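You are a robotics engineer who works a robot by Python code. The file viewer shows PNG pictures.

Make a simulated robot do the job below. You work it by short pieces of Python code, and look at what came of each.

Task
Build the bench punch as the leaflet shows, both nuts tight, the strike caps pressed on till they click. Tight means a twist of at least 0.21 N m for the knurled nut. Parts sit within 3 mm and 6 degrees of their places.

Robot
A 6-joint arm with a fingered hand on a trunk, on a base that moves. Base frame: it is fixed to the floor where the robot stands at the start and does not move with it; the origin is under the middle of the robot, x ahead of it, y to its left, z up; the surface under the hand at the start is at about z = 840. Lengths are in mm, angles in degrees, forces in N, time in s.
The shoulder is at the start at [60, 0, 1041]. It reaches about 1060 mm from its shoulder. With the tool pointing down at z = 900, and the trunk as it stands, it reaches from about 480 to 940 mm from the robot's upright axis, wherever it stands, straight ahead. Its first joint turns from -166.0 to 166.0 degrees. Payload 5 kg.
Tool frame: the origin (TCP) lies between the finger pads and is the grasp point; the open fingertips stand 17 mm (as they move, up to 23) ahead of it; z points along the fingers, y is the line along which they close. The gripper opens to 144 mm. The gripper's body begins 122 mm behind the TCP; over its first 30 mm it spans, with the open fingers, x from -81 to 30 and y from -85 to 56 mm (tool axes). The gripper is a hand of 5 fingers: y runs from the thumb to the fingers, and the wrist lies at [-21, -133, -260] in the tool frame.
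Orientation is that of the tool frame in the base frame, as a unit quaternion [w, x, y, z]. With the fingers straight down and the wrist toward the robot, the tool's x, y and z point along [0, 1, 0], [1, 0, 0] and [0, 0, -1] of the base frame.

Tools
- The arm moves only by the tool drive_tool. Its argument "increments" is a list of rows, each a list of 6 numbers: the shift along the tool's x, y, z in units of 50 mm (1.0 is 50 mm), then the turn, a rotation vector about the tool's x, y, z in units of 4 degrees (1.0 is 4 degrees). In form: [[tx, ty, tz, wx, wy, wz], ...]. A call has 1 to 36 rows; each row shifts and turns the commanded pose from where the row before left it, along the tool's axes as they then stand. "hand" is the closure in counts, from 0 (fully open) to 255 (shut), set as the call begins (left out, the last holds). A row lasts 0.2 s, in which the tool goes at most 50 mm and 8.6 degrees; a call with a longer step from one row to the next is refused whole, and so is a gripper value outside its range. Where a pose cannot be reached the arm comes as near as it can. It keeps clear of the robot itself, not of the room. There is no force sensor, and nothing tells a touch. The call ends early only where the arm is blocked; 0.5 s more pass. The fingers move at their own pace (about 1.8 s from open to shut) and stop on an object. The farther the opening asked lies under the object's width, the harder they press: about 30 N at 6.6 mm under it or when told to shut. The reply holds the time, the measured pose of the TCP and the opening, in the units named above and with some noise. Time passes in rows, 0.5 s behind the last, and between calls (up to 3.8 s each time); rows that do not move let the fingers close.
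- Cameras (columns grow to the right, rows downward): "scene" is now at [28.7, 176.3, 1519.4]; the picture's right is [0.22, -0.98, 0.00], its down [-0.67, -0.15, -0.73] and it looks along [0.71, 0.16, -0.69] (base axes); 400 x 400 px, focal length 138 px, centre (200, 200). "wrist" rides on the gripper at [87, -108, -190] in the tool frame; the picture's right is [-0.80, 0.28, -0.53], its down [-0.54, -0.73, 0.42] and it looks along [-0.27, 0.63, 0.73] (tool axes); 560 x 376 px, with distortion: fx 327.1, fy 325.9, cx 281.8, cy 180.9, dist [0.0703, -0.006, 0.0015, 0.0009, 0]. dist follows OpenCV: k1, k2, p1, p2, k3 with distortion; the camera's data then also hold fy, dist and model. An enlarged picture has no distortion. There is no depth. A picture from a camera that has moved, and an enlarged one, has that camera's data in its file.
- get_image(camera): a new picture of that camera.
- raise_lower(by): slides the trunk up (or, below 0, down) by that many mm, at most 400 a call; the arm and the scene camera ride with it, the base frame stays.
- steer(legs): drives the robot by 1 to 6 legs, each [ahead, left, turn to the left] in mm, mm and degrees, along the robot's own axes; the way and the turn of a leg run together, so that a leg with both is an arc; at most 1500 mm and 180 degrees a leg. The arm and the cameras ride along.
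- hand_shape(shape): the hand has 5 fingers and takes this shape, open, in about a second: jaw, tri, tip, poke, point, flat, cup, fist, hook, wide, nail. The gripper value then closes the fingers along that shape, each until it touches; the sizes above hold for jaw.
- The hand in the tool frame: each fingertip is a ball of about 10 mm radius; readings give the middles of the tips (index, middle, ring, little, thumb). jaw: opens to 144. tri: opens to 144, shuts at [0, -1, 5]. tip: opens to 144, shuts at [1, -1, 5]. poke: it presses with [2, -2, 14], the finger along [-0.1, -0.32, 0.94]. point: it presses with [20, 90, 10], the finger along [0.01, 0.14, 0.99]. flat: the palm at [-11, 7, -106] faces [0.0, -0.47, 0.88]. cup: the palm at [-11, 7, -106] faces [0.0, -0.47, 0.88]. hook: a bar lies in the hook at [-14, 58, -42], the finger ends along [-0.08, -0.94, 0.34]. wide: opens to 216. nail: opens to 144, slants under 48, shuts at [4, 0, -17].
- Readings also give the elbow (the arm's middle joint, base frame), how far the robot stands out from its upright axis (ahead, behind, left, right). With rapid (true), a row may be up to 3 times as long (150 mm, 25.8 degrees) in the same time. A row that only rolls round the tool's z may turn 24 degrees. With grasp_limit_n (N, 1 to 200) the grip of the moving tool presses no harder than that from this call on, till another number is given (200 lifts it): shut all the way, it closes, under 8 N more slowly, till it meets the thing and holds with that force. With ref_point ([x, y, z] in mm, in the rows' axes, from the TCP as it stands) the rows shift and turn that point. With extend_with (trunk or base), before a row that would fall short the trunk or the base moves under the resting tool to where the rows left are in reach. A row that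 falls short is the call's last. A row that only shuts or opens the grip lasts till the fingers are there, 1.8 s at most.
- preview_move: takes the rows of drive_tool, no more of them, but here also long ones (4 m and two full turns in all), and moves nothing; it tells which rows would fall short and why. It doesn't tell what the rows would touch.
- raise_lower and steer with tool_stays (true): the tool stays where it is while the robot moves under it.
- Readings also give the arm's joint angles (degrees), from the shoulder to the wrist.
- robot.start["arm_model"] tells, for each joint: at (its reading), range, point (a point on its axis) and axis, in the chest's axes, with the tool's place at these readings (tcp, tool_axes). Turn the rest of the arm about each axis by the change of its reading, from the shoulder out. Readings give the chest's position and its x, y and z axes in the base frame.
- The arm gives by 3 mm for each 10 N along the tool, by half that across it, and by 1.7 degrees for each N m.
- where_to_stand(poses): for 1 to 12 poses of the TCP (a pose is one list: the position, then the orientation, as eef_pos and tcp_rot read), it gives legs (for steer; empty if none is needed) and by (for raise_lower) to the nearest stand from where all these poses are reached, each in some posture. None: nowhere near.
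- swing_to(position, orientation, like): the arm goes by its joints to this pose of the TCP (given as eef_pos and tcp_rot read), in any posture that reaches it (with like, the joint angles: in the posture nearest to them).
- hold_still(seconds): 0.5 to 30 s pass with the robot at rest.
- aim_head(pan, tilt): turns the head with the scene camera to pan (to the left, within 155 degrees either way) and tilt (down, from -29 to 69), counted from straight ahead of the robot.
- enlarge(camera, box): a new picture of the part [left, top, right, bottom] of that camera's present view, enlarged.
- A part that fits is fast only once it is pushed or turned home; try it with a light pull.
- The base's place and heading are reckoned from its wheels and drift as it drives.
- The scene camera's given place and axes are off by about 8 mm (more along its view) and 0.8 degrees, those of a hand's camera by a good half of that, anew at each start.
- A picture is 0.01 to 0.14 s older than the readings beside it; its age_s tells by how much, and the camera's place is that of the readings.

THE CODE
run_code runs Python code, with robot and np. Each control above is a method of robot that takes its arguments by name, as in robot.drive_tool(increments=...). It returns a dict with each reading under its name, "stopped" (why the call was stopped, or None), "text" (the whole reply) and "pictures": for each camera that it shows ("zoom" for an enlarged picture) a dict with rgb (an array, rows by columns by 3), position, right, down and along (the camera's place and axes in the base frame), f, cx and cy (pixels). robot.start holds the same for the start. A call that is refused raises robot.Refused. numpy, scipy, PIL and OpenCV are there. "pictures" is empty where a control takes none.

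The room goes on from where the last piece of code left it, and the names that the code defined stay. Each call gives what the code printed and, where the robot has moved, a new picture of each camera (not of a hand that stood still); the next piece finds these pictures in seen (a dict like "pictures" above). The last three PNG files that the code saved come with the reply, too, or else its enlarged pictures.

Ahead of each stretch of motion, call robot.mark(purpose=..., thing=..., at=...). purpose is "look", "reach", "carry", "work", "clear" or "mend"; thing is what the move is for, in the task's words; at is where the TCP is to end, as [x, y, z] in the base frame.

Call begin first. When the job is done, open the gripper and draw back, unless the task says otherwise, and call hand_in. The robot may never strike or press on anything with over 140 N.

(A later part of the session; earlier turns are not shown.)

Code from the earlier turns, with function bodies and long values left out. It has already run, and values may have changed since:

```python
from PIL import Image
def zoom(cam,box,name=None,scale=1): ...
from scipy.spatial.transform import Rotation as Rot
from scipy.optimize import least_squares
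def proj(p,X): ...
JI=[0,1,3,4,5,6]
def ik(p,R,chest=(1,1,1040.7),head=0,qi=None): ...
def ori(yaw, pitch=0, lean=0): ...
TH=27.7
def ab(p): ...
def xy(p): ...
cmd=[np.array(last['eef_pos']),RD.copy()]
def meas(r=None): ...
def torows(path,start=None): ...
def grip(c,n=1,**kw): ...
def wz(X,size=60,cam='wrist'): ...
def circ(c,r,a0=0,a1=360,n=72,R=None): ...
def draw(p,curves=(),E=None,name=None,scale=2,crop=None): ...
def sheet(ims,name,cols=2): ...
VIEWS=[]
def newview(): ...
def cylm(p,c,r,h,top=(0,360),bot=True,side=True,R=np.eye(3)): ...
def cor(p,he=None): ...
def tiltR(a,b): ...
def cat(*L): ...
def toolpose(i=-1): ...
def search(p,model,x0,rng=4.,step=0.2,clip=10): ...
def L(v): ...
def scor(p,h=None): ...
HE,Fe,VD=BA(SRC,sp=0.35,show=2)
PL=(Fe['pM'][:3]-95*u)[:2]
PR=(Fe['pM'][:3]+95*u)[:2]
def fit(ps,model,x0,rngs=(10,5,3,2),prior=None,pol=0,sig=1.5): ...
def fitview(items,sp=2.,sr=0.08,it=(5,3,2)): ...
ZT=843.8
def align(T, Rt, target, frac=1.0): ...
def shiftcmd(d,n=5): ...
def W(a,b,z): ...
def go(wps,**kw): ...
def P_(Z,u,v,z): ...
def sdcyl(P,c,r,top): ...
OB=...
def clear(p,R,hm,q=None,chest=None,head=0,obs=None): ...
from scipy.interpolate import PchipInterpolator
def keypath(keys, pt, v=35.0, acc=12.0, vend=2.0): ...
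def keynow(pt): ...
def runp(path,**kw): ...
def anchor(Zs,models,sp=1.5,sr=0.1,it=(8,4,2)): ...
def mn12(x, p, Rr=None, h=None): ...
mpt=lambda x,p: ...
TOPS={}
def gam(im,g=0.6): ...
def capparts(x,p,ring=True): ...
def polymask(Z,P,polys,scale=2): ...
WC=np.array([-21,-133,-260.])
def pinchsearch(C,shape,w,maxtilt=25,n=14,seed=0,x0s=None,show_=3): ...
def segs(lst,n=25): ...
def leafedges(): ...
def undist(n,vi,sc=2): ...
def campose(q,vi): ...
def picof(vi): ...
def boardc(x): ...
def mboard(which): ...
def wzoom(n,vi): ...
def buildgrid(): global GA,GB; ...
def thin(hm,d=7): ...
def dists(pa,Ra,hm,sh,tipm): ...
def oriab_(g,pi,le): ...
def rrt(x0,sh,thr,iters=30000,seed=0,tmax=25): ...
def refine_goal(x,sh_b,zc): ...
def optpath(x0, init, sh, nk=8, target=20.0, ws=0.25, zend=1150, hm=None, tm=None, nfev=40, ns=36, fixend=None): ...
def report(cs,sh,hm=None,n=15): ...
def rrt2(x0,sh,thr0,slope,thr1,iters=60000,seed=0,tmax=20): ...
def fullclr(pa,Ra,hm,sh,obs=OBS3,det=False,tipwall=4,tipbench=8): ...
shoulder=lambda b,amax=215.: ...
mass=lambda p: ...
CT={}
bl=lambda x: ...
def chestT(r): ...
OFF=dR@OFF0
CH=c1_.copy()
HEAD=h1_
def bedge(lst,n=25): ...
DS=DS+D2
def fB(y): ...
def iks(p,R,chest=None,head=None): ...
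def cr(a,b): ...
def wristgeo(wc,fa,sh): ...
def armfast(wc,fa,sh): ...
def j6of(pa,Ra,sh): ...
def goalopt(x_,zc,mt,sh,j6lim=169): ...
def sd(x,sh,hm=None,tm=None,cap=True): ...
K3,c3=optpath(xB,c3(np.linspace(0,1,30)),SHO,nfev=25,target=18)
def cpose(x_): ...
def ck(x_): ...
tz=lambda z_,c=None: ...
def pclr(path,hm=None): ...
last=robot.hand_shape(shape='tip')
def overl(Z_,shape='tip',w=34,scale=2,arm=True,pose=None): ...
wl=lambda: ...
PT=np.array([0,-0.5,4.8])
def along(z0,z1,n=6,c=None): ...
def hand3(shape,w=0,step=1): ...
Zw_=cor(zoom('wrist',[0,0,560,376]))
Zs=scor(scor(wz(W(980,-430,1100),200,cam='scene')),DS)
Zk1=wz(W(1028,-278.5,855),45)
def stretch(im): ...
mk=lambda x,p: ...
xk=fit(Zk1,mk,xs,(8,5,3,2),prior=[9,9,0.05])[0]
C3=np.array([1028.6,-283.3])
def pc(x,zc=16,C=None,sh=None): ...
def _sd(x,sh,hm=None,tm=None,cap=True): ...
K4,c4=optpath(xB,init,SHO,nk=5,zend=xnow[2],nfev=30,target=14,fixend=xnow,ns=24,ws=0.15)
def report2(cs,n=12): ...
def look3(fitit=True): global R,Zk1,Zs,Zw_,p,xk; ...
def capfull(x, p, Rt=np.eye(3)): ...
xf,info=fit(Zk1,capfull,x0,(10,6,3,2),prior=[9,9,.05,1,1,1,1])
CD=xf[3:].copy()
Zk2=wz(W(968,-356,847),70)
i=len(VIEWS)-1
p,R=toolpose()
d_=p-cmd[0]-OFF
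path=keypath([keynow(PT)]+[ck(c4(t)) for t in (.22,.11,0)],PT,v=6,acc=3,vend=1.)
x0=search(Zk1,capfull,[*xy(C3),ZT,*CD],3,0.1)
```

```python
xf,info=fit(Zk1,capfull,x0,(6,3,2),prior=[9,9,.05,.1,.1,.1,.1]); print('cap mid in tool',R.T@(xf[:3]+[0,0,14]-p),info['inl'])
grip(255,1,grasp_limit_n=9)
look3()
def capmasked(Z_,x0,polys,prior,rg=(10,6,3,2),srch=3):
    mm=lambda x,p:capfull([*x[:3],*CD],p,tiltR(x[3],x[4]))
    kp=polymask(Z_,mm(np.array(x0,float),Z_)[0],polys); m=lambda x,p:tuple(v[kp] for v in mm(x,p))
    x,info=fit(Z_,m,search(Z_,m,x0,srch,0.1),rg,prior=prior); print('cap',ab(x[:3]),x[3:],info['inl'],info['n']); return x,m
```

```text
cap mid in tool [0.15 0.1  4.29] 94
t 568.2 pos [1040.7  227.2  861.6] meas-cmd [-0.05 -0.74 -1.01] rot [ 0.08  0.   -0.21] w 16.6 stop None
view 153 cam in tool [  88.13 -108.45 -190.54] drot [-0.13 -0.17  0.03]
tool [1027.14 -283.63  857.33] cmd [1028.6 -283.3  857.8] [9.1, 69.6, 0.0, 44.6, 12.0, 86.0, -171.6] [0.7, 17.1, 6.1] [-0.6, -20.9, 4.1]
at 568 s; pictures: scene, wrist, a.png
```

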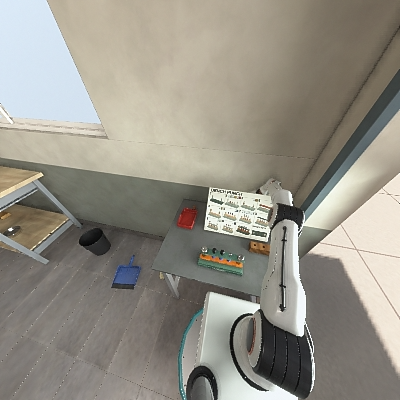

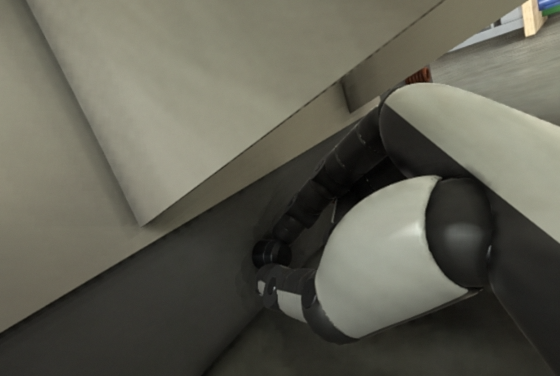

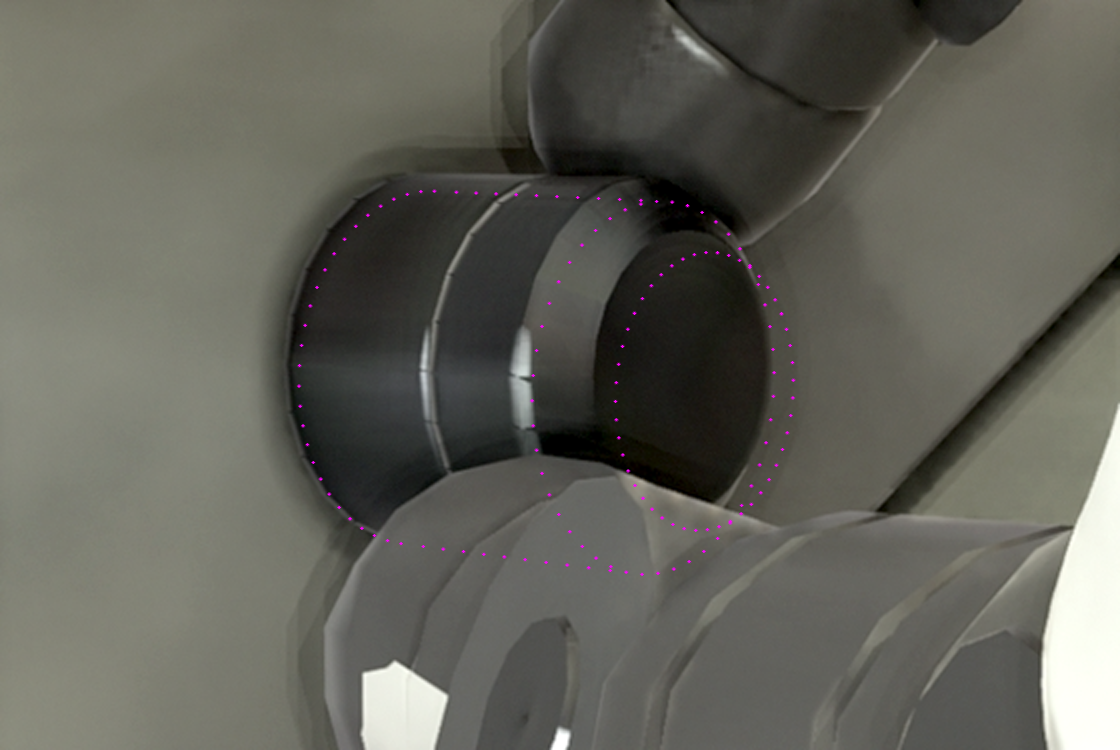

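```python
TH3=[(370,535),(440,475),(540,455),(620,468),(780,525),(1120,520),(1120,750),(320,750),(325,630)]
x,m=capmasked(Zk1,[*xy((1027,-284)),ZT,0,0],[TH3],[9,9,.1,3,3]); heldB=R.T@(x[:3]-p); RhB=R.T@tiltR(x[3],x[4]); print(heldB)
robot.mark(purpose='carry',thing='strike cap',at=L(np.r_[TOPS['R'][:2],982]))
path=keypath([keynow(PT),ck(c4(0.06))+[0,0,1.2,0,0,0],ck(c4(.18))+[0,0,.6,0,0,0],ck(c4(.36))],PT,v=7,acc=3); pclr(path,hand3('tip',20))
runp(path); newview(); VD[len(VIEWS)-1]=np.array([0,0,0,0.4,0.2,0.]); p,R=toolpose(); print(last['fingertips'][0],last['fingertips'][4])
Zk1b=wz(p+R@heldB+[0,0,11],45); Zk1b['rgb']=stretch(Zk1b['rgb'])
e=(R@RhB)[:,2]; x,m=capmasked(Zk1b,np.r_[p+R@heldB,np.degrees(-e[1]),np.degrees(e[0])],[TH3],[9,9,.5,5,5]); print('in tool',R.T@(x[:3]-p),(R.T@tiltR(x[3],x[4]))[:,2],RhB[:,2])
Image.fromarray(draw(Zk1b,[m(x,Zk1b)],scale=2)).save('a.png')
```

```text
cap [1026.74 -284.36  843.8 ] [-0.38 -0.45] 76 104
[ 5.56  0.91 17.09]
7 [(4.5, 'board', 'cam'), (4.3, 'board', 'cam'), (5.4, 'board', 'cam'), (5.9, 'board', 'cam'), (5.9, 'board', 'cam'), (6.8, 'board', 'cam'), (7.6, 'board', 'cam')]
t 570.1 pos [1037.7  208.1  874. ] meas-cmd [-0.72 -0.53 -1.12] rot [ 0.22 -0.29  0.12] w 16.6 stop None
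view 154 cam in tool [  87.19 -107.58 -191.4 ] drot [-0.05 -0.1   0.04]
[0.8, 18.2, 5.9] [-0.6, -20.2, 4.5]
cap [1016.6  -297.77  856.64] [1.17 3.07] 71 95
in tool [ 5.25  0.72 17.49] [-0.36 -0.11 -0.93] [-0.36 -0.13 -0.92]
at 570 s; pictures: scene, wrist, a.png
```

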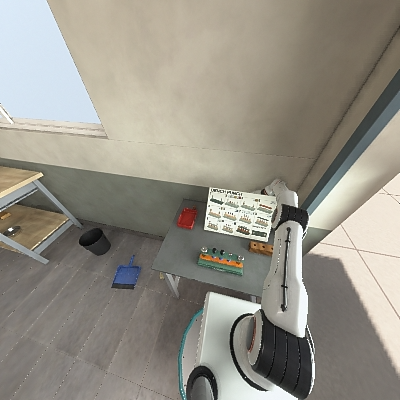

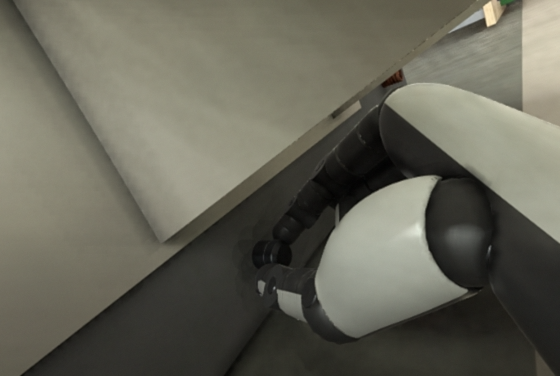

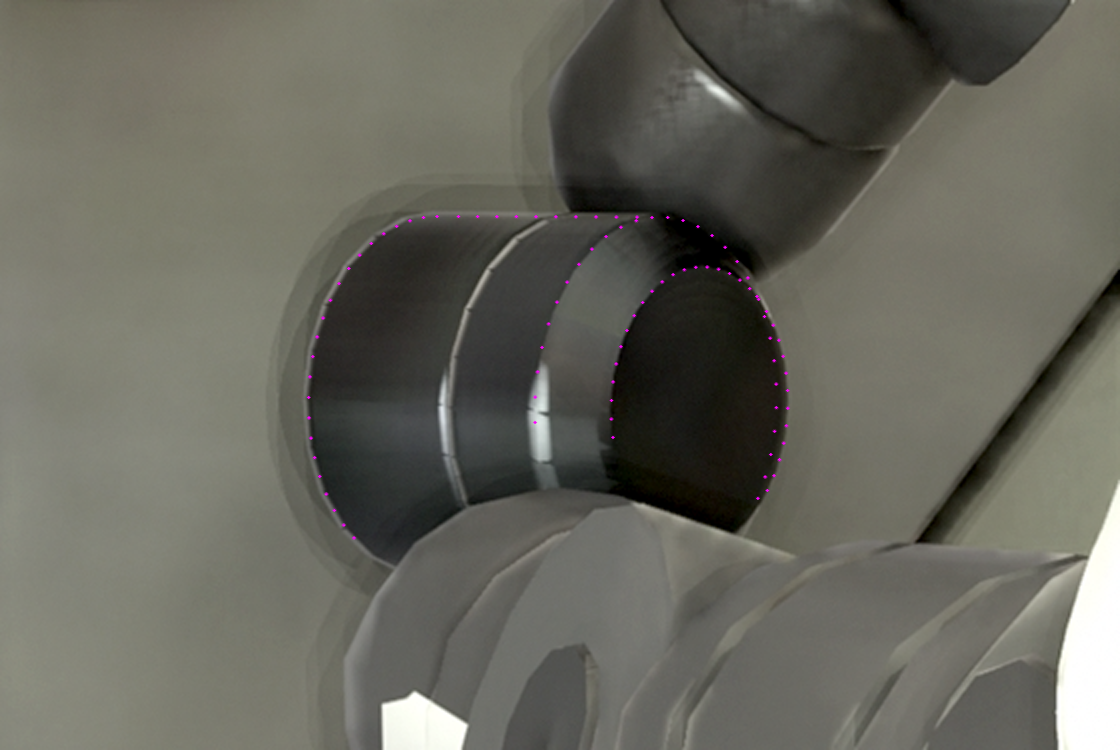

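```python
heldB=R.T@(x[:3]-p); RhB=R.T@tiltR(x[3],x[4]); axh=RhB[:,2]
sol=least_squares(lambda y:oriab_(0,*y)@axh-[0,0,1],[-7,21]).x; print(sol)
OB['nutR']=lambda P:sdcyl(P,ab(PR),16.3,965)
H20=hand3('tip',18); H28=hand3('tip',30)
for g in (-30,-15,0,15,30,45,60,75,90,120,140):
    R_=ori(TH+g,*sol); p_=np.r_[TOPS['R'][:2],963]-R_@heldB
    q,e=ik(p_,R_,CH,HEAD,qi=np.array([0,-20,125,10,60,-40-g])); c=clear(p_,R_,H28)
    print(g,q.round(),round(e,1),ab(p_+R_@WC).round(),{k:c[k] for k in('capM','capLL','nutR')})
```

```text
[-6.9  20.83]
-30 [-39.   1. 138. -62.  67.  74.] 0.0 [ 537.  -77. 1245.] {'capM': (11.9, 'thumb'), 'capLL': (44.4, 'thumb'), 'nutR': (19.9, 'itip')}
-15 [-40.  -4. 144. -65.  59.  70.] 0.0 [ 508.  -93. 1245.] {'capM': (19.0, 'thumb'), 'capLL': (52.3, 'thumb'), 'nutR': (26.5, 'itip')}
0 [-39.  -8. 147. -67.  51.  62.] 8.9 [ 484. -116. 1245.] {'capM': (25.7, 'thumb'), 'capLL': (60.8, 'thumb'), 'nutR': (32.8, 'itip')}
15 [-37. -10. 147. -64.  42.  49.] 30.4 [ 467. -145. 1245.] {'capM': (19.0, 'index'), 'capLL': (51.5, 'index'), 'nutR': (29.7, 'ttip')}
30 [-32. -11. 147. -54.  32.  27.] 48.0 [ 458. -177. 1245.] {'capM': (10.3, 'index'), 'capLL': (39.8, 'index'), 'nutR': (23.9, 'ttip')}
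45 [-24. -13. 147. -26.  23. -14.] 59.0 [ 457. -210. 1245.] {'capM': (2.1, 'index'), 'capLL': (29.8, 'index'), 'nutR': (18.4, 'ttip')}
60 [-14. -13. 147.  17.  24. -77.] 61.1 [ 465. -242. 1245.] {'capM': (-3.3, 'index'), 'capLL': (24.3, 'index'), 'nutR': (13.8, 'ttip')}
75 [  -5.  -12.  147.   36.   36. -120.] 53.9 [ 481. -271. 1245.] {'capM': (-7.6, 'index'), 'capLL': (22.9, 'index'), 'nutR': (10.7, 'ttip')}
90 [   1.  -10.  147.   38.   47. -147.] 38.9 [ 504. -295. 1245.] {'capM': (-8.5, 'index'), 'capLL': (26.7, 'index'), 'nutR': (9.4, 'ttip')}
120 [   2.   -8.  145.   27.   61. -172.] 20.4 [ 565. -321. 1245.] {'capM': (1.9, 'itip'), 'capLL': (40.4, 'index'), 'nutR': (12.7, 'ttip')}
140 [  -6.   -4.  139.   14.   66. -172.] 60.7 [ 609. -320. 1245.] {'capM': (10.5, 'itip'), 'capLL': (48.2, 'itip'), 'nutR': (18.6, 'ttip')}
at 570 s; pictures: none, as the robot has not moved
```

```python
def keypath2(keys,pt,vf,acc=8.,vend=2.):
    K=np.array(keys,float); pose=lambda k:(W(*k[:3])-ori(TH+k[3],k[4],k[5])@pt,ori(TH+k[3],k[4],k[5]))
    def dist(A,B): return max(np.linalg.norm(A[0]-B[0]),np.linalg.norm((A[0]+A[1]@pt)-(B[0]+B[1]@pt)),np.linalg.norm(Rot.from_matrix(A[1].T@B[1]).as_rotvec())*50/np.radians(8.4))
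    u=np.r_[0,np.cumsum([dist(pose(K[i]),pose(K[i+1])) for i in range(len(K)-1)])]; f_=PchipInterpolator(u,K,axis=0)
    uu=np.linspace(0,u[-1],900); Ks=f_(uu); Ps=[pose(k) for k in Ks]; ds=np.array([dist(Ps[i],Ps[i+1]) for i in range(len(uu)-1)])
    vv=np.array([vf(k) for k in Ks],float); vv[0]=2; vv[-1]=vend
    for i in range(1,len(vv)): vv[i]=min(vv[i],np.sqrt(vv[i-1]**2+2*acc*ds[i-1]))
    for i in range(len(vv)-2,-1,-1): vv[i]=min(vv[i],np.sqrt(vv[i+1]**2+2*acc*ds[i]))
    t=np.r_[0,np.cumsum(ds*2/(vv[1:]+vv[:-1]))]; n=int(np.ceil(t[-1]))
    return [pose(f_(x)) for x in np.interp(np.linspace(0,t[-1],n+1)[1:],t,uu)]
GP_=-35.; Rf=ori(TH+GP_,*sol); hv=ab(np.r_[TOPS['R'][:2],981.5]-Rf@heldB+Rf@PT-OFF); print(hv)
up=[ck(c4(t)) for t in (.5,.65,.8,.93)]+[ck(c3(tz(z_)))+[0.8,0,0,0,0,0] for z_ in (920,938,955,970,985,1000,1020,1050,1090,1130)]
keys=[keynow(PT)]+up+[[955,-293,1168,84,3,26],[870,-270,1172,55,-1,24],[760,-232,1125,8,-5,22],[650,-203,1055,-28,-7,21],[hv[0]+5,hv[1]-1,hv[2]+18,GP_,*sol],[*hv,GP_,*sol]]
vf=lambda k:40. if k[0]<975 else float(np.interp(k[2],[860,1020,1100,1160],[12,12,25,36]))
path=keypath2(keys,PT,vf,acc=6); pclr(path,H20)
q=np.array(last['joint angles'])[JI]; qs=[]
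for p_,R_ in path: q,e=ik(p_+OFF,R_,CH,HEAD,qi=q); qs.append(np.r_[q,e])
qs=np.array(qs); print(qs[::3].round()); print('max step',abs(np.diff(qs,axis=0)).max(0).round(1))
print([round(min(v[0] for k,v in clear(p_+OFF,R_,H20).items() if k in('asm','capM','capLL','block')),1) for p_,R_ in path[-10:]])
rows=torows(path); print(robot.preview_move(increments=rows[:36])['text'][:40]); 
print(robot.preview_move(increments=torows(path[::2]+path[-1:]))['text'][:300])
```

```text
[ 584.41 -194.98  995.73]
49 [(8.1, 'wall', 'wrist'), (9.2, 'wall', 'wrist'), (10.2, 'board', 'arm'), (11.0, 'board', 'arm'), (11.9, 'board', 'arm'), (13.2, 'board', 'arm'), (13.4, 'wall', 'curl'), (14.1, 'wall', 'curl'), (15.2, 'wall', 'curl'), (16.2, 'board', 'neck'), (16.3, 'wall', 'curl'), (14.1, 'wall', 'curl'), (10.9, 'board', 'palm'), (8.6, 'wall', 'palm'), (7.2, 'board', 'palm'), (6.8, 'board', 'palm'), (9.3, 'wall', 'palm'), (11.5, 'wall', 'curl'), (13.1, 'wall', 'curl'), (14.8, 'wall', 'curl'), (17.8, 'wall', 'curl'), (21.8, 'wall', 'curl'), (26.0, 'wall', 'curl'), (28.0, 'side', 'wrist'), (32.4, 'side', 'wrist'), (50.5, 'board', 'ttip'), (50.6, 'board', 'ttip'), (53.9, 'board', 'itip'), (59.2, 'board', 'itip'), (66.2, 'board', 'itip'), (75.0, 'board', 'itip'), (83.4, 'board', 'itip'), (91.1, 'board', 'itip'), (98.9, 'board', 'itip'), (106.3, 'board', 'itip'), (113.8, 'board', 'itip'), (122.1, 'board', 'itip'), (130.0, 'board', 'index'), (136.7, 'board', 'index'), (143.3, 'board', 'index'), (150.5, 'board', 'index'), (159.6, 'board', 'index'), (171.7, 'board', 'index'), (186.9, 'board', 'index'), (188.8, 'bench', 'itip'), (176.2, 'bench', 'itip'), (163.0, 'bench', 'itip'), (152.7, 'bench', 'itip'), (147.9, 'bench', 'itip')]
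[[  12.   71.   42.   12.   93. -170.    0.]
 [  13.   71.   41.   14.   96. -169.    0.]
 [  15.   71.   41.   17.  100. -169.    0.]
 [  16.   71.   40.   18.  104. -169.    0.]
 [  16.   69.   37.   15.  108. -162.    0.]
 [  15.   64.   41.   14.  106. -155.    0.]
 [  15.   56.   51.   18.   99. -153.    0.]
 [  16.   46.   61.   24.   91. -156.    0.]
 [  15.   33.   72.   26.   83. -153.    0.]
 [  11.   13.   96.   30.   60. -130.    0.]
 [   3.    1.  109.   21.   41.  -94.    0.]
 [  -6.   -5.  117.  -13.   33.  -40.    0.]
 [ -16.   -6.  121.  -45.   42.    7.    0.]
 [ -24.   -4.  123.  -59.   59.   33.    0.]
 [ -30.   -1.  125.  -62.   72.   52.    0.]
 [ -37.   -2.  133.  -61.   76.   67.    0.]
 [ -38.   -0.  136.  -60.   73.   73.    0.]]
max step [ 3.3  8.3  9.4 13.3  8.6 19.5  0. ]
[168.8, 148.6, 126.0, 98.9, 70.1, 50.0, 36.1, 25.3, 18.0, 13.6]
every row is in reach
fingertips at the 
every row is in reach
fingertips at the last pose, as now bent (base frame): [[626.0, 96.0, 991.0], [618.0, 117.0, 1080.0], [613.0, 99.0, 1097.0], [611.0, 86.0, 1111.0], [589.0, 102.0, 997.0]]
at 570 s; pictures: scene, wrist
```

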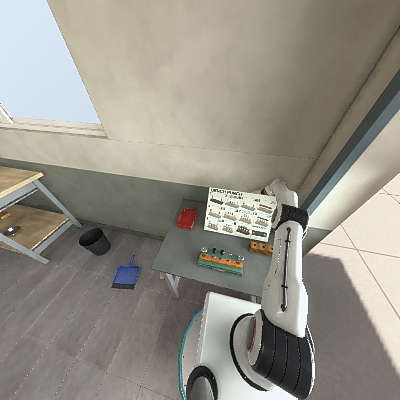

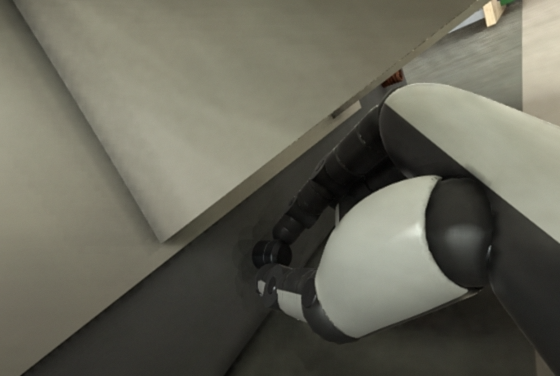

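```python
path1=keypath2([keynow(PT)]+up[:-1],PT,vf,acc=5,vend=6); print(len(path1))
runp(path1)
if 14<last['width']<20 and np.linalg.norm(meas()[0]-cmd[0])<4:
    path2=keypath2([keynow(PT),up[-1]]+keys[-6:],PT,vf,acc=6); print(len(path2)); pclr(path2[:8],H20)
    runp(path2)
newview(); print(last['fingertips'][0],last['fingertips'][4],last['joint angles'])
```

```text
24
t 575.3 pos [1021.5  197.  1094.8] meas-cmd [ 0.47 -1.25 -0.1 ] rot [ 0.28  0.05 -0.05] w 16.6 stop None
29
8 [(25.6, 'wall', 'curl'), (27.9, 'wall', 'curl'), (28.1, 'side', 'wrist'), (29.4, 'side', 'wrist'), (40.9, 'side', 'wrist'), (49.4, 'board', 'ttip'), (51.6, 'board', 'itip'), (55.1, 'board', 'itip')]
t 582.1 pos [610.2 100.5 998.8] meas-cmd [ 0.85 -0.05 -1.32] rot [ 0.27  0.14 -0.15] w 18.7 stop None
view 155 cam in tool [  87.1  -109.93 -189.67] drot [ 0.15  0.03 -0.03]
[1.7, 16.8, 4.6] [0.0, -20.6, 4.4] [-37.9, -0.5, 0.0, 135.9, -60.0, 72.6, 72.6]
at 582 s; pictures: scene, wrist
```

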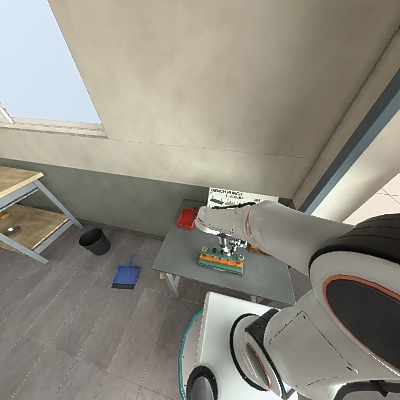

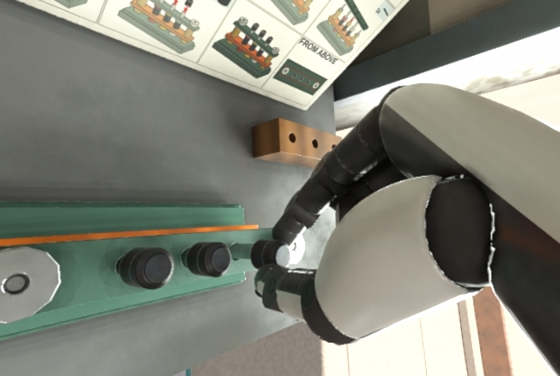

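```python
i=len(VIEWS)-1; VD[i]=np.array([0,0,0,-0.6,-0.4,0.])
p,R=toolpose()
Zh_=wz(p+R@heldB+[0,0,2],40); Zs=scor(scor(wz(np.r_[TOPS['R'][:2],970],30,cam='scene')),DS); ZM_=wz(CT['M']-[0,0,12],40)
cf=lambda B,p_:capfull([*B,*CD],p_)
e=(R@RhB)[:,2]; x0=np.r_[p+R@heldB,np.degrees(-e[1]),np.degrees(e[0])]; print(x0)
mmc=lambda x,p_:capfull([*x[:3],*CD],p_,tiltR(x[3],x[4]))
sheet([gam(draw(Zh_,[mmc(x0,Zh_),mpt(TOPS['R'],Zh_)],scale=2)),gam(draw(Zs,[mmc(x0,Zs),mpt(TOPS['R'],Zs),cf(CT['M']-[0,0,23],Zs)],scale=5))[625:1375,550:1450],gam(draw(ZM_,[cf(CT['M']-[0,0,23],ZM_)],scale=2))],'a.png')
```

```text
[606.99  99.39 980.48   0.42   0.17]
at 582 s; pictures: none, as the robot has not moved
```

View /workdir/runs/start0/a.png

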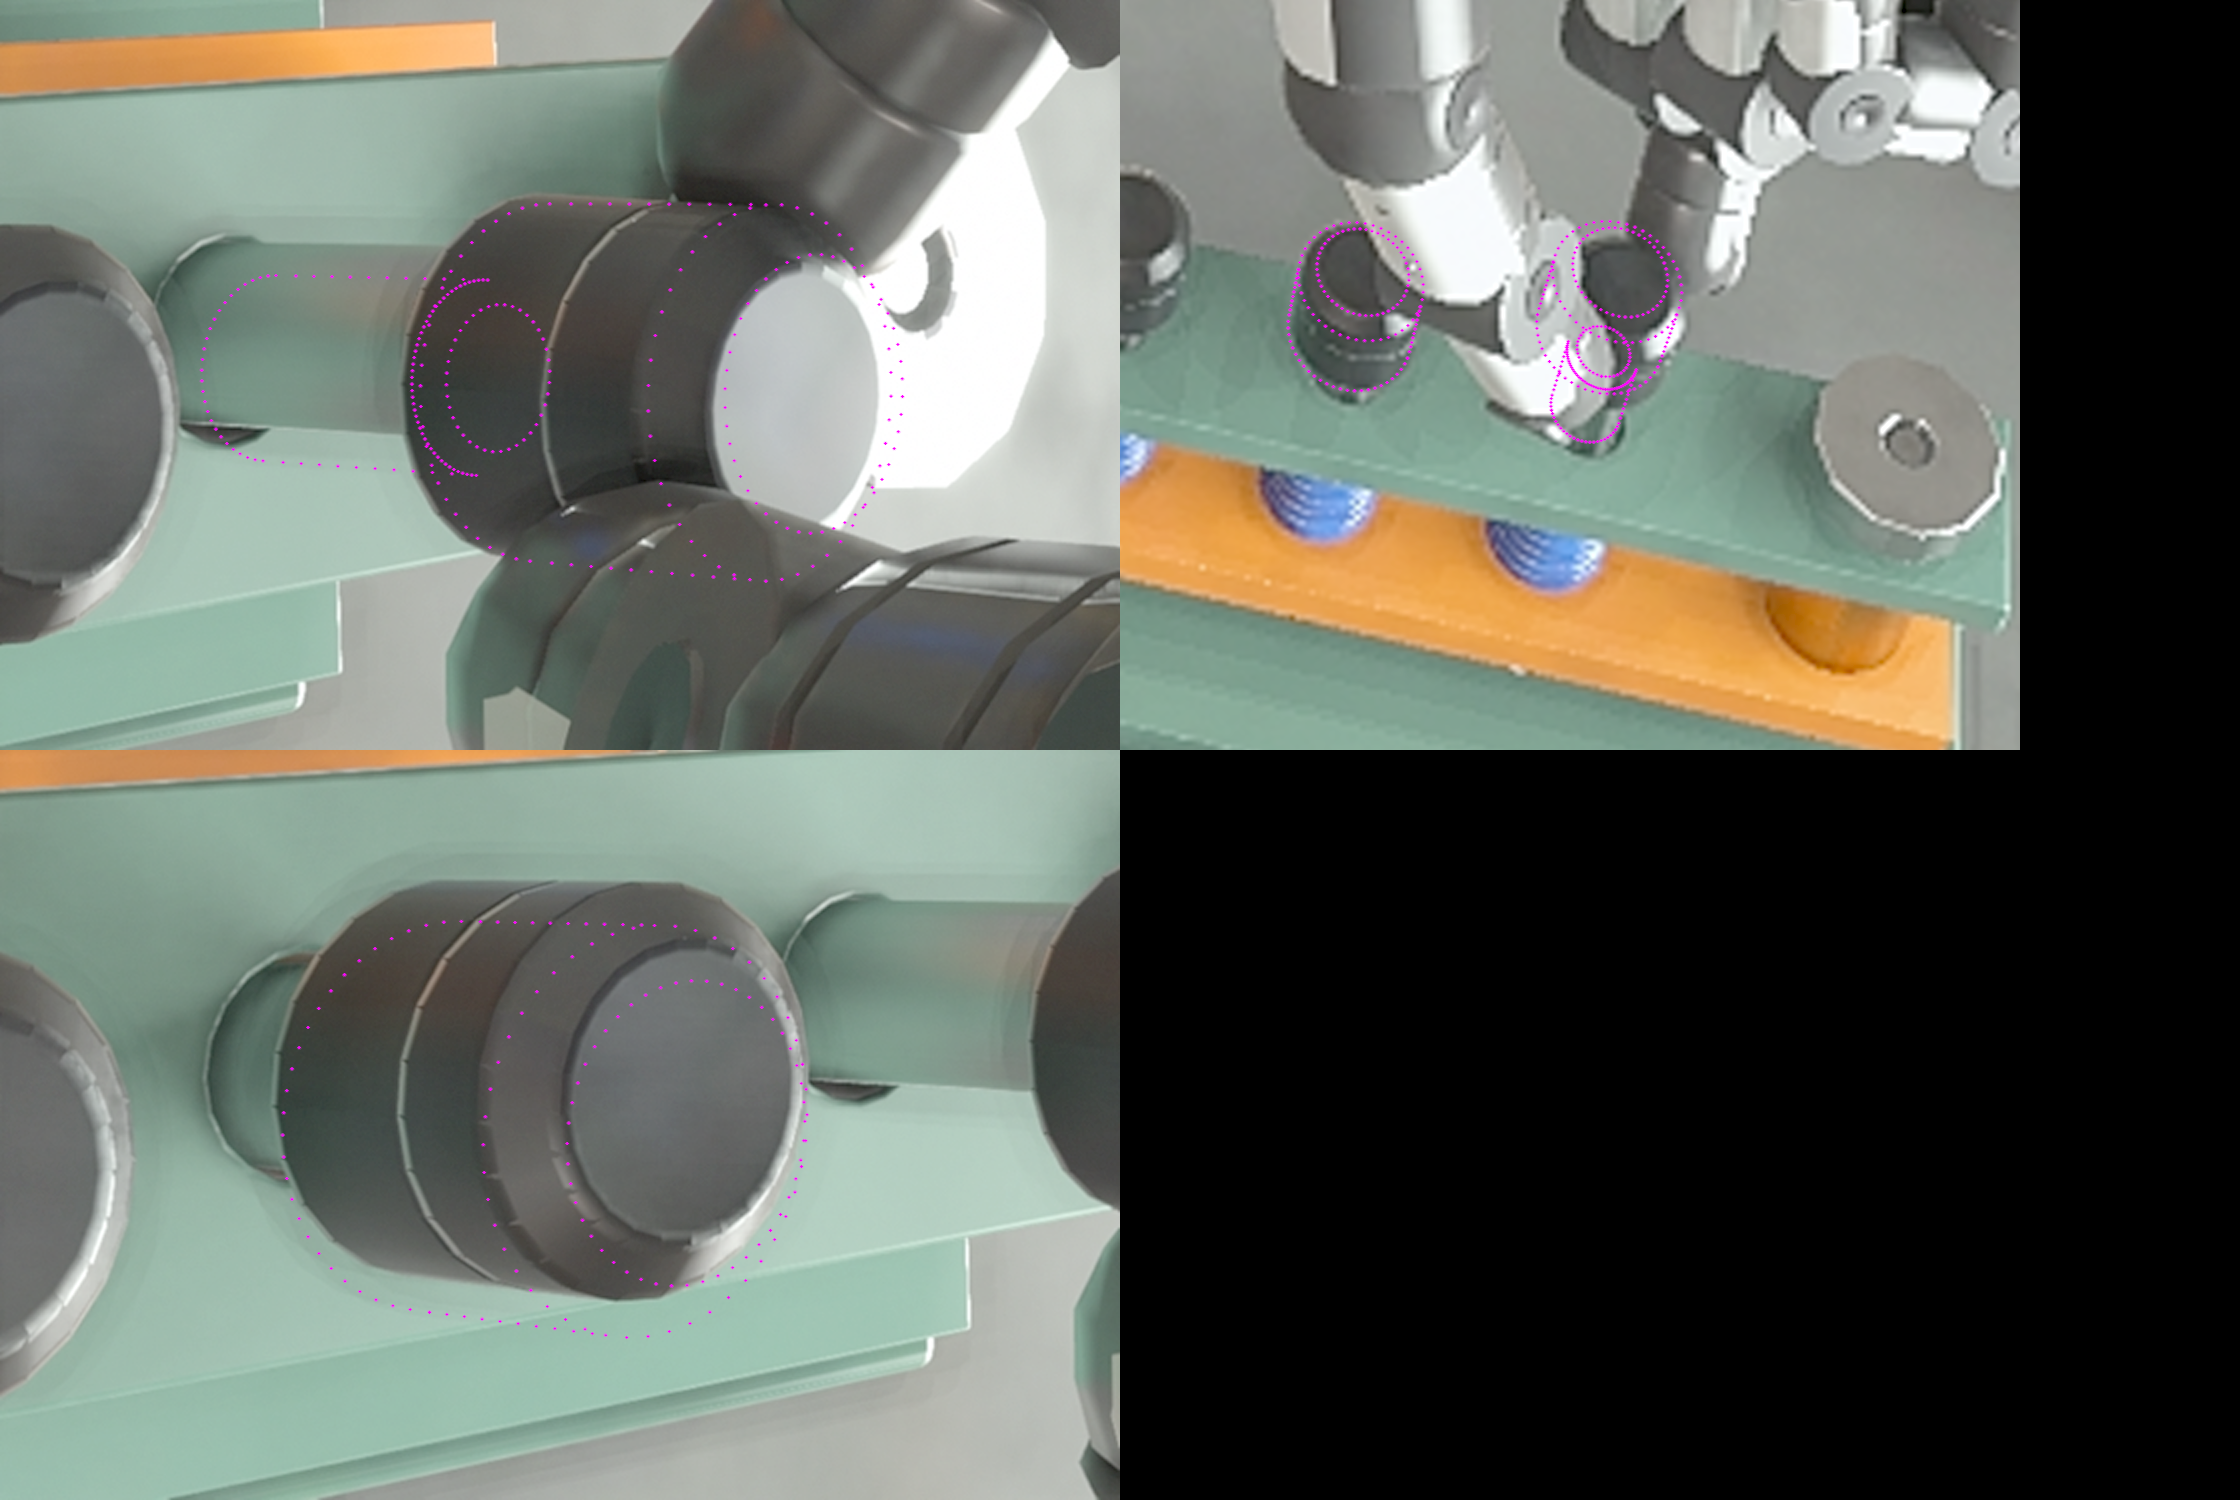

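```python
BL_=np.r_[CT['L'][:2],963.3]; BM_=np.r_[CT['M'][:2],963.4]
xs=search(ZM_,lambda x,p_:cf(x,p_),BM_,4,0.1); print(xs-BM_); VD[i][3:]-=xs-BM_
AN3=[(np.r_[PL,965],45,lambda p_:mn12([*PL,964.85,19,0,0],p_)),(BL_+[0,0,11],40,lambda p_:cf(BL_,p_)),(BM_+[0,0,11],40,lambda p_:cf(BM_,p_))]
ims=fitview(AN3,it=(8,5,3,2),sr=0.12)
p,R=toolpose(); print('tool-cmd',p-cmd[0]-OFF)
Zh_=cor(Zh_)
TH4=[(500,555),(560,500),(640,480),(740,495),(900,550),(1120,540),(1120,750),(440,750),(445,650)]
e=(R@RhB)[:,2]; x,m=capmasked(Zh_,np.r_[p+R@heldB,np.degrees(-e[1]),np.degrees(e[0])],[TH4],[9,9,.6,5,5]); print(x,'in tool',R.T@(x[:3]-p),heldB)
# the punch's shaft
def shaft(x,p_):
    P,T=cylm(p_,np.array([x[0],x[1],970.]),6,20); return P[-20:],T[-20:]
xp_,info=fit(Zh_,shaft,TOPS['R'][:2],(6,3,2),prior=[.5,.5]); print('punch',xp_,TOPS['R'],info['inl'],info['n'])
Zs=scor(scor(wz(np.r_[TOPS['R'][:2],970],30,cam='scene')),DS)
D3=anchor([Zs],[lambda p_:cat(circ(np.r_[PL,964.85],15.7,n=36),circ(np.r_[PR,964.85],15.7,n=36),cf(BL_,p_))]); Zs=scor(Zs,D3)
sheet([gam(draw(Zh_,[m(x,Zh_),mpt(TOPS['R'],Zh_)],scale=2)),gam(draw(Zs,[mmc(x,Zs),cf(BM_,Zs)],scale=5))[625:1375,550:1450],np.hstack(ims[:2])],'a.png')
```

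```text
[1.8 1.4 0. ]
view fit [ 0.01 -0.02 -0.14 -2.02 -2.03 -0.5 ] inl 201 328
tool-cmd [-2.27 -0.55 -1.52]
cap [ 581.7  -193.08  980.27] [ 2.4  -1.43] 58 105
[604.78  99.44 980.27   2.4   -1.43] in tool [ 6.77 -0.05 16.7 ] [ 5.25  0.72 17.49]
punch [607.43  97.92] [607.54  98.04 974.7 ] 13 20
anchor [ 0.    0.01  0.02 -0.37  0.19  0.09] 173 207
at 582 s; pictures: none, as the robot has not moved
```

View /workdir/runs/start0/a.png

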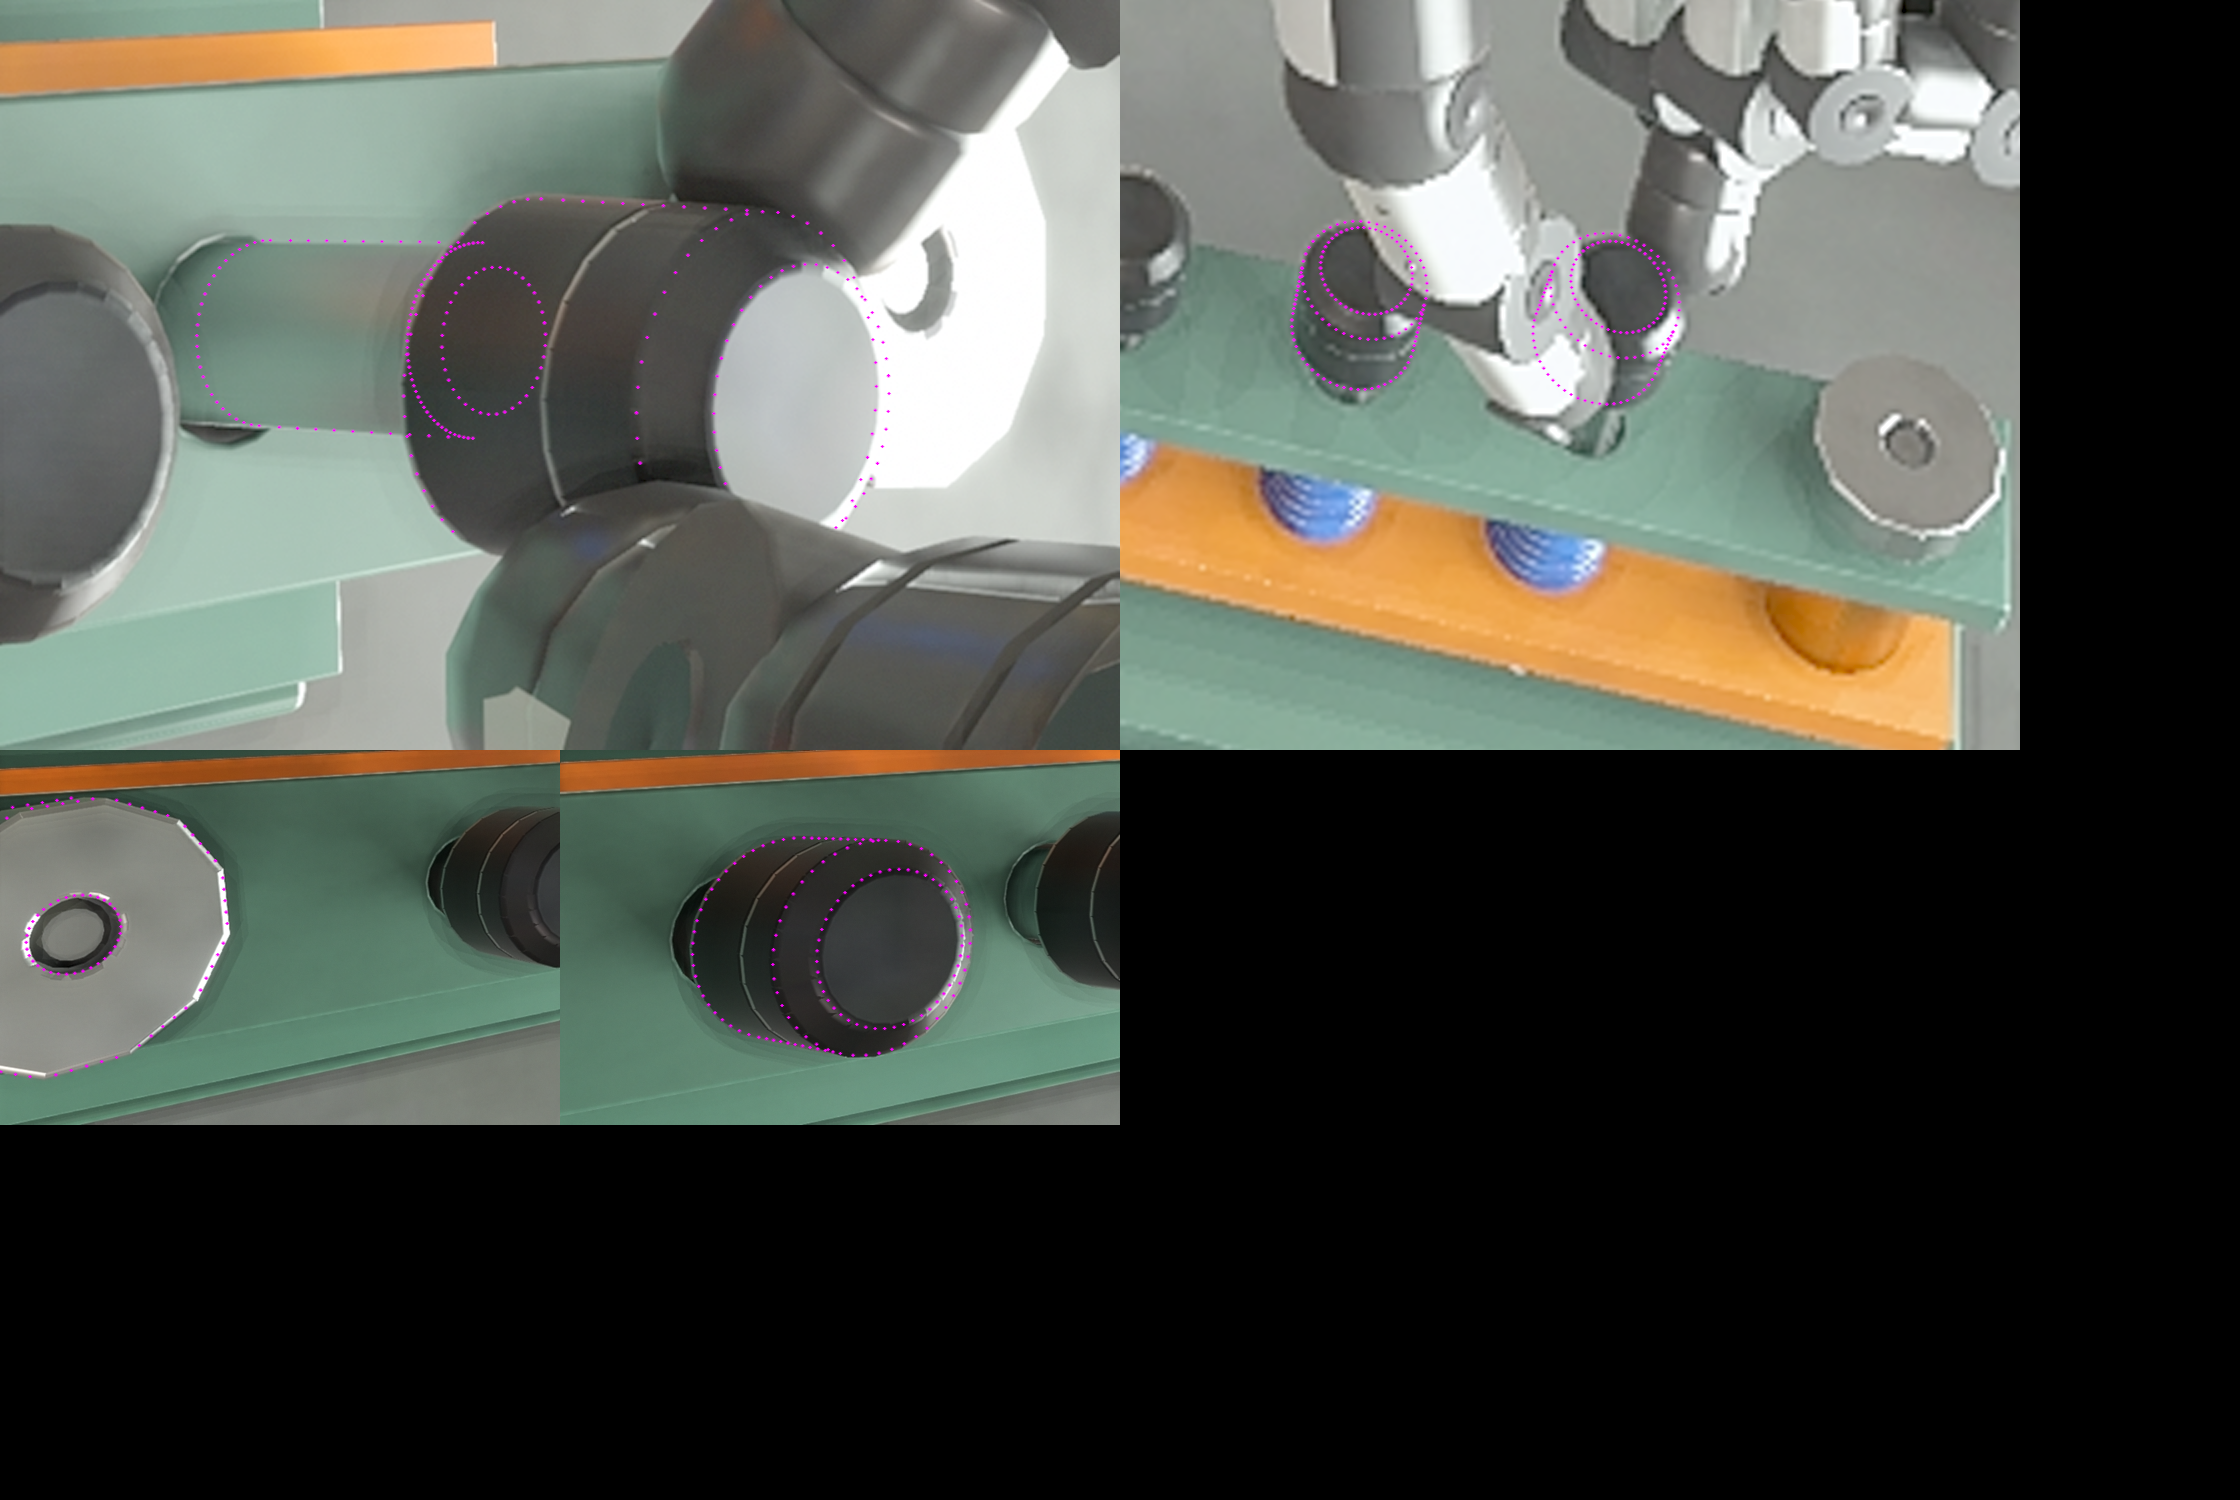

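```python
Ps_=mmc(x,Zs)[0]; uv=proj(Zs,Ps_)*5-[550,625]+[1120,0]; ks=(uv[:,0]>1622); ks[:48]&=(uv[:48,0]>1668)|(uv[:48,1]>330)
kw_=polymask(Zh_,mmc(x,Zh_)[0],[TH4,[(660,100),(680,200),(800,215),(880,275),(1120,200),(1120,0),(700,0)]]); kw_[:48]&=proj(Zh_,mmc(x,Zh_)[0])[:48,0]*2<760
mj=lambda x,p_:tuple(v[kw_ if p_ is Zh_ else ks] for v in mmc(x,p_))
xj,info=fit([Zh_,Zs],mj,x+[0.8,-0.8,-1.2,0,0],(4,3,2),prior=[5,5,2,4,4]); print(xj,info['inl'],info['n'],'in tool',R.T@(xj[:3]-p), 'off punch',xj[:2]-xp_)
sheet([gam(draw(Zh_,[mj(xj,Zh_)],scale=2)),gam(draw(Zs,[mj(xj,Zs),cf(BM_,Zs)],scale=8))[1200:1950,1100:2000]],'b.png')
```

```text
[605.11  98.68 979.28   2.95  -1.51] 92 135 in tool [ 6.45  0.51 17.81] off punch [-2.32  0.76]
at 582 s; pictures: none, as the robot has not moved
```

```python
heldB=R.T@(xj[:3]-p); RhB=R.T@tiltR(xj[3],xj[4]); PRt=np.array([607.48,97.98])
t1,Rp=align(xj[:3],tiltR(xj[3],xj[4]),np.r_[PRt,976.8],0.8); print(t1-cmd[0])
go([(t1,Rp,3,0)])
def capR_view():
    global p,R,Zh_,Zs,xj,ims
    vd=VD[len(VIEWS)-1].copy(); newview(); VD[len(VIEWS)-1]=vd; print(last['fingertips'][0],last['fingertips'][4])
    ims=fitview(AN3,it=(12,8,5,3,2),sr=0.12); p,R=toolpose(); print('tool-cmd',p-cmd[0]-OFF)
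    Zh_=wz(p+R@heldB+[0,0,2],40); Zs=scor(scor(wz(np.r_[TOPS['R'][:2],970],30,cam='scene')),DS)
    Zs=scor(Zs,anchor([Zs],[lambda p_:cat(circ(np.r_[PL,964.85],15.7,n=36),circ(np.r_[PR,964.85],15.7,n=36),cf(BL_,p_))]))
    e=(R@RhB)[:,2]; x0=np.r_[p+R@heldB,np.degrees(-e[1]),np.degrees(e[0])]; print('pred',x0)
    xj,info=fit([Zh_,Zs],mj,x0,(5,3,2),prior=[3,3,1,3,3]); print('cap',xj,info['inl'],info['n'],'in tool',R.T@(xj[:3]-p),'off punch',xj[:2]-PRt)
    sheet([gam(draw(Zh_,[mj(xj,Zh_),mpt(np.r_[PRt,974.7],Zh_)],scale=2)),gam(draw(Zs,[mj(xj,Zs),cf(BM_,Zs)],scale=8))[1200:1950,1100:2000]],'b.png')
capR_view()
```

```text
[ 2.77  0.07 -2.53]
t 583.7 pos [612.1 100.7 996.3] meas-cmd [-0.02  0.08 -1.29] rot [ 0.3  -0.15 -0.15] w 18.8 stop None
view 156 cam in tool [  86.53 -109.62 -189.02] drot [-0.01  0.05  0.05]
[1.7, 16.8, 4.6] [0.0, -20.6, 4.4]
view fit [-0.    0.02 -0.13 -1.65 -1.1   0.63] inl 190 315
tool-cmd [-2.65 -0.2  -0.33]
anchor [-0.    0.01  0.01 -0.3   0.07  0.17] 172 206
pred [607.17  98.28 977.98   0.45  -0.52]
cap [607.5   97.6  977.19   0.62  -1.72] 85 135 in tool [ 6.17  1.06 18.72] off punch [ 0.02 -0.38]
at 584 s; pictures: scene, wrist
```

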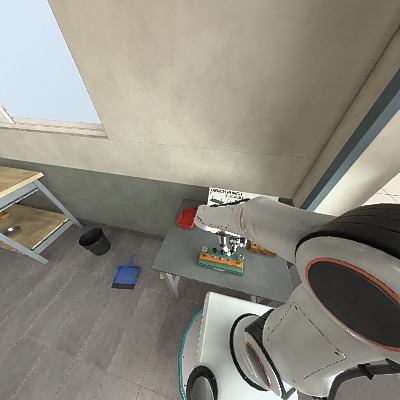

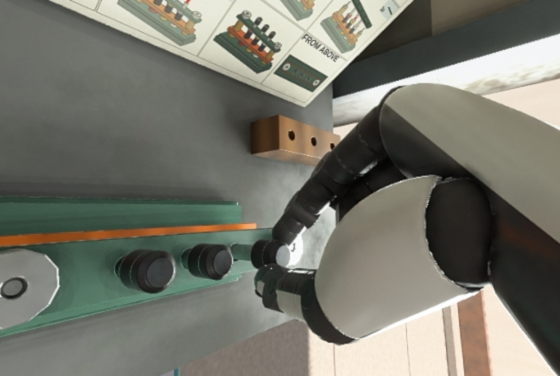

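View /workdir/runs/start0/b.png

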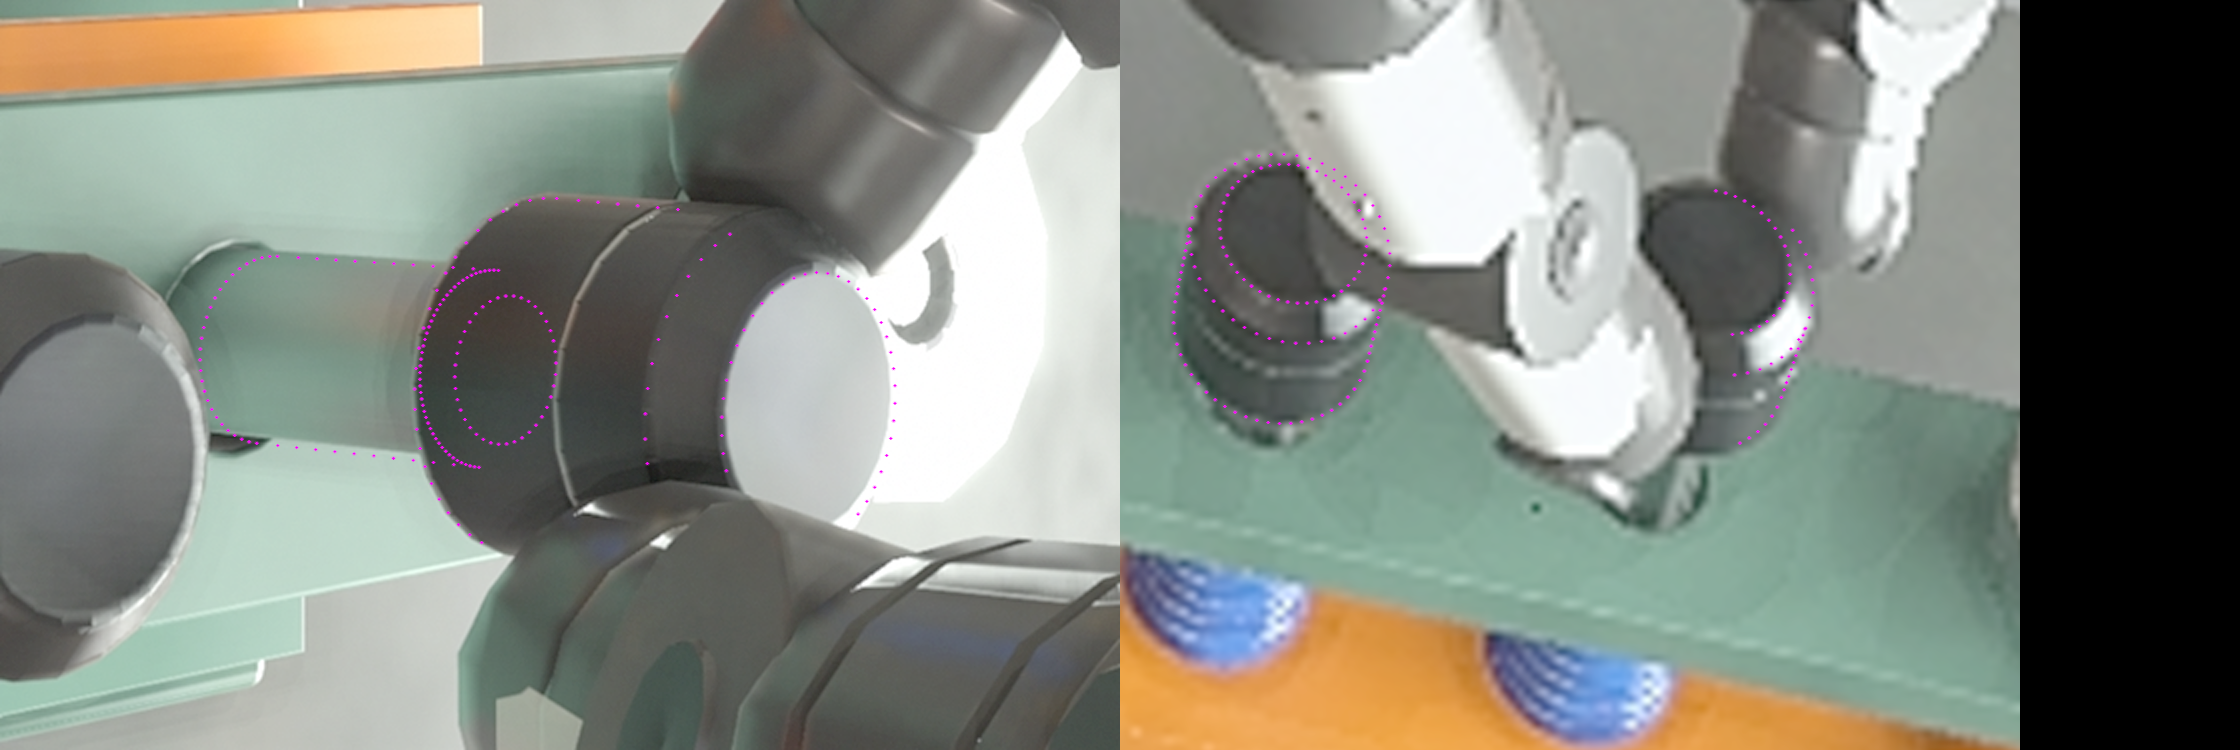

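```python
heldB=R.T@(xj[:3]-p); RhB=R.T@tiltR(xj[3],xj[4])
t1=cmd[0]+[0.35,0.5,0]
go([(t1-[0,0,1.5],None,2,0),(t1-[0,0,11.5],None,2.5)])
capR_view()
```

```text
t 584.9 pos [611.5 100.2 984.2] meas-cmd [-0.97 -0.92 -1.89] rot [ 0.13 -0.12 -0.06] w 18.8 stop None
view 157 cam in tool [  88.57 -108.27 -190.69] drot [ 0.1   0.02 -0.09]
[1.7, 16.8, 4.6] [0.0, -20.6, 4.4]
view fit [-0.05 -0.01 -0.09 -2.12 -2.15 -0.5 ] inl 157 333
tool-cmd [-2.99 -0.9  -1.75]
anchor [ 0.    0.01  0.01 -0.36  0.12  0.11] 171 205
pred [607.52  97.36 964.28   0.52  -1.73]
cap [607.53  98.24 965.07   0.62  -1.43] 93 135 in tool [ 6.66  0.81 17.67] off punch [0.05 0.26]
at 585 s; pictures: scene, wrist
```

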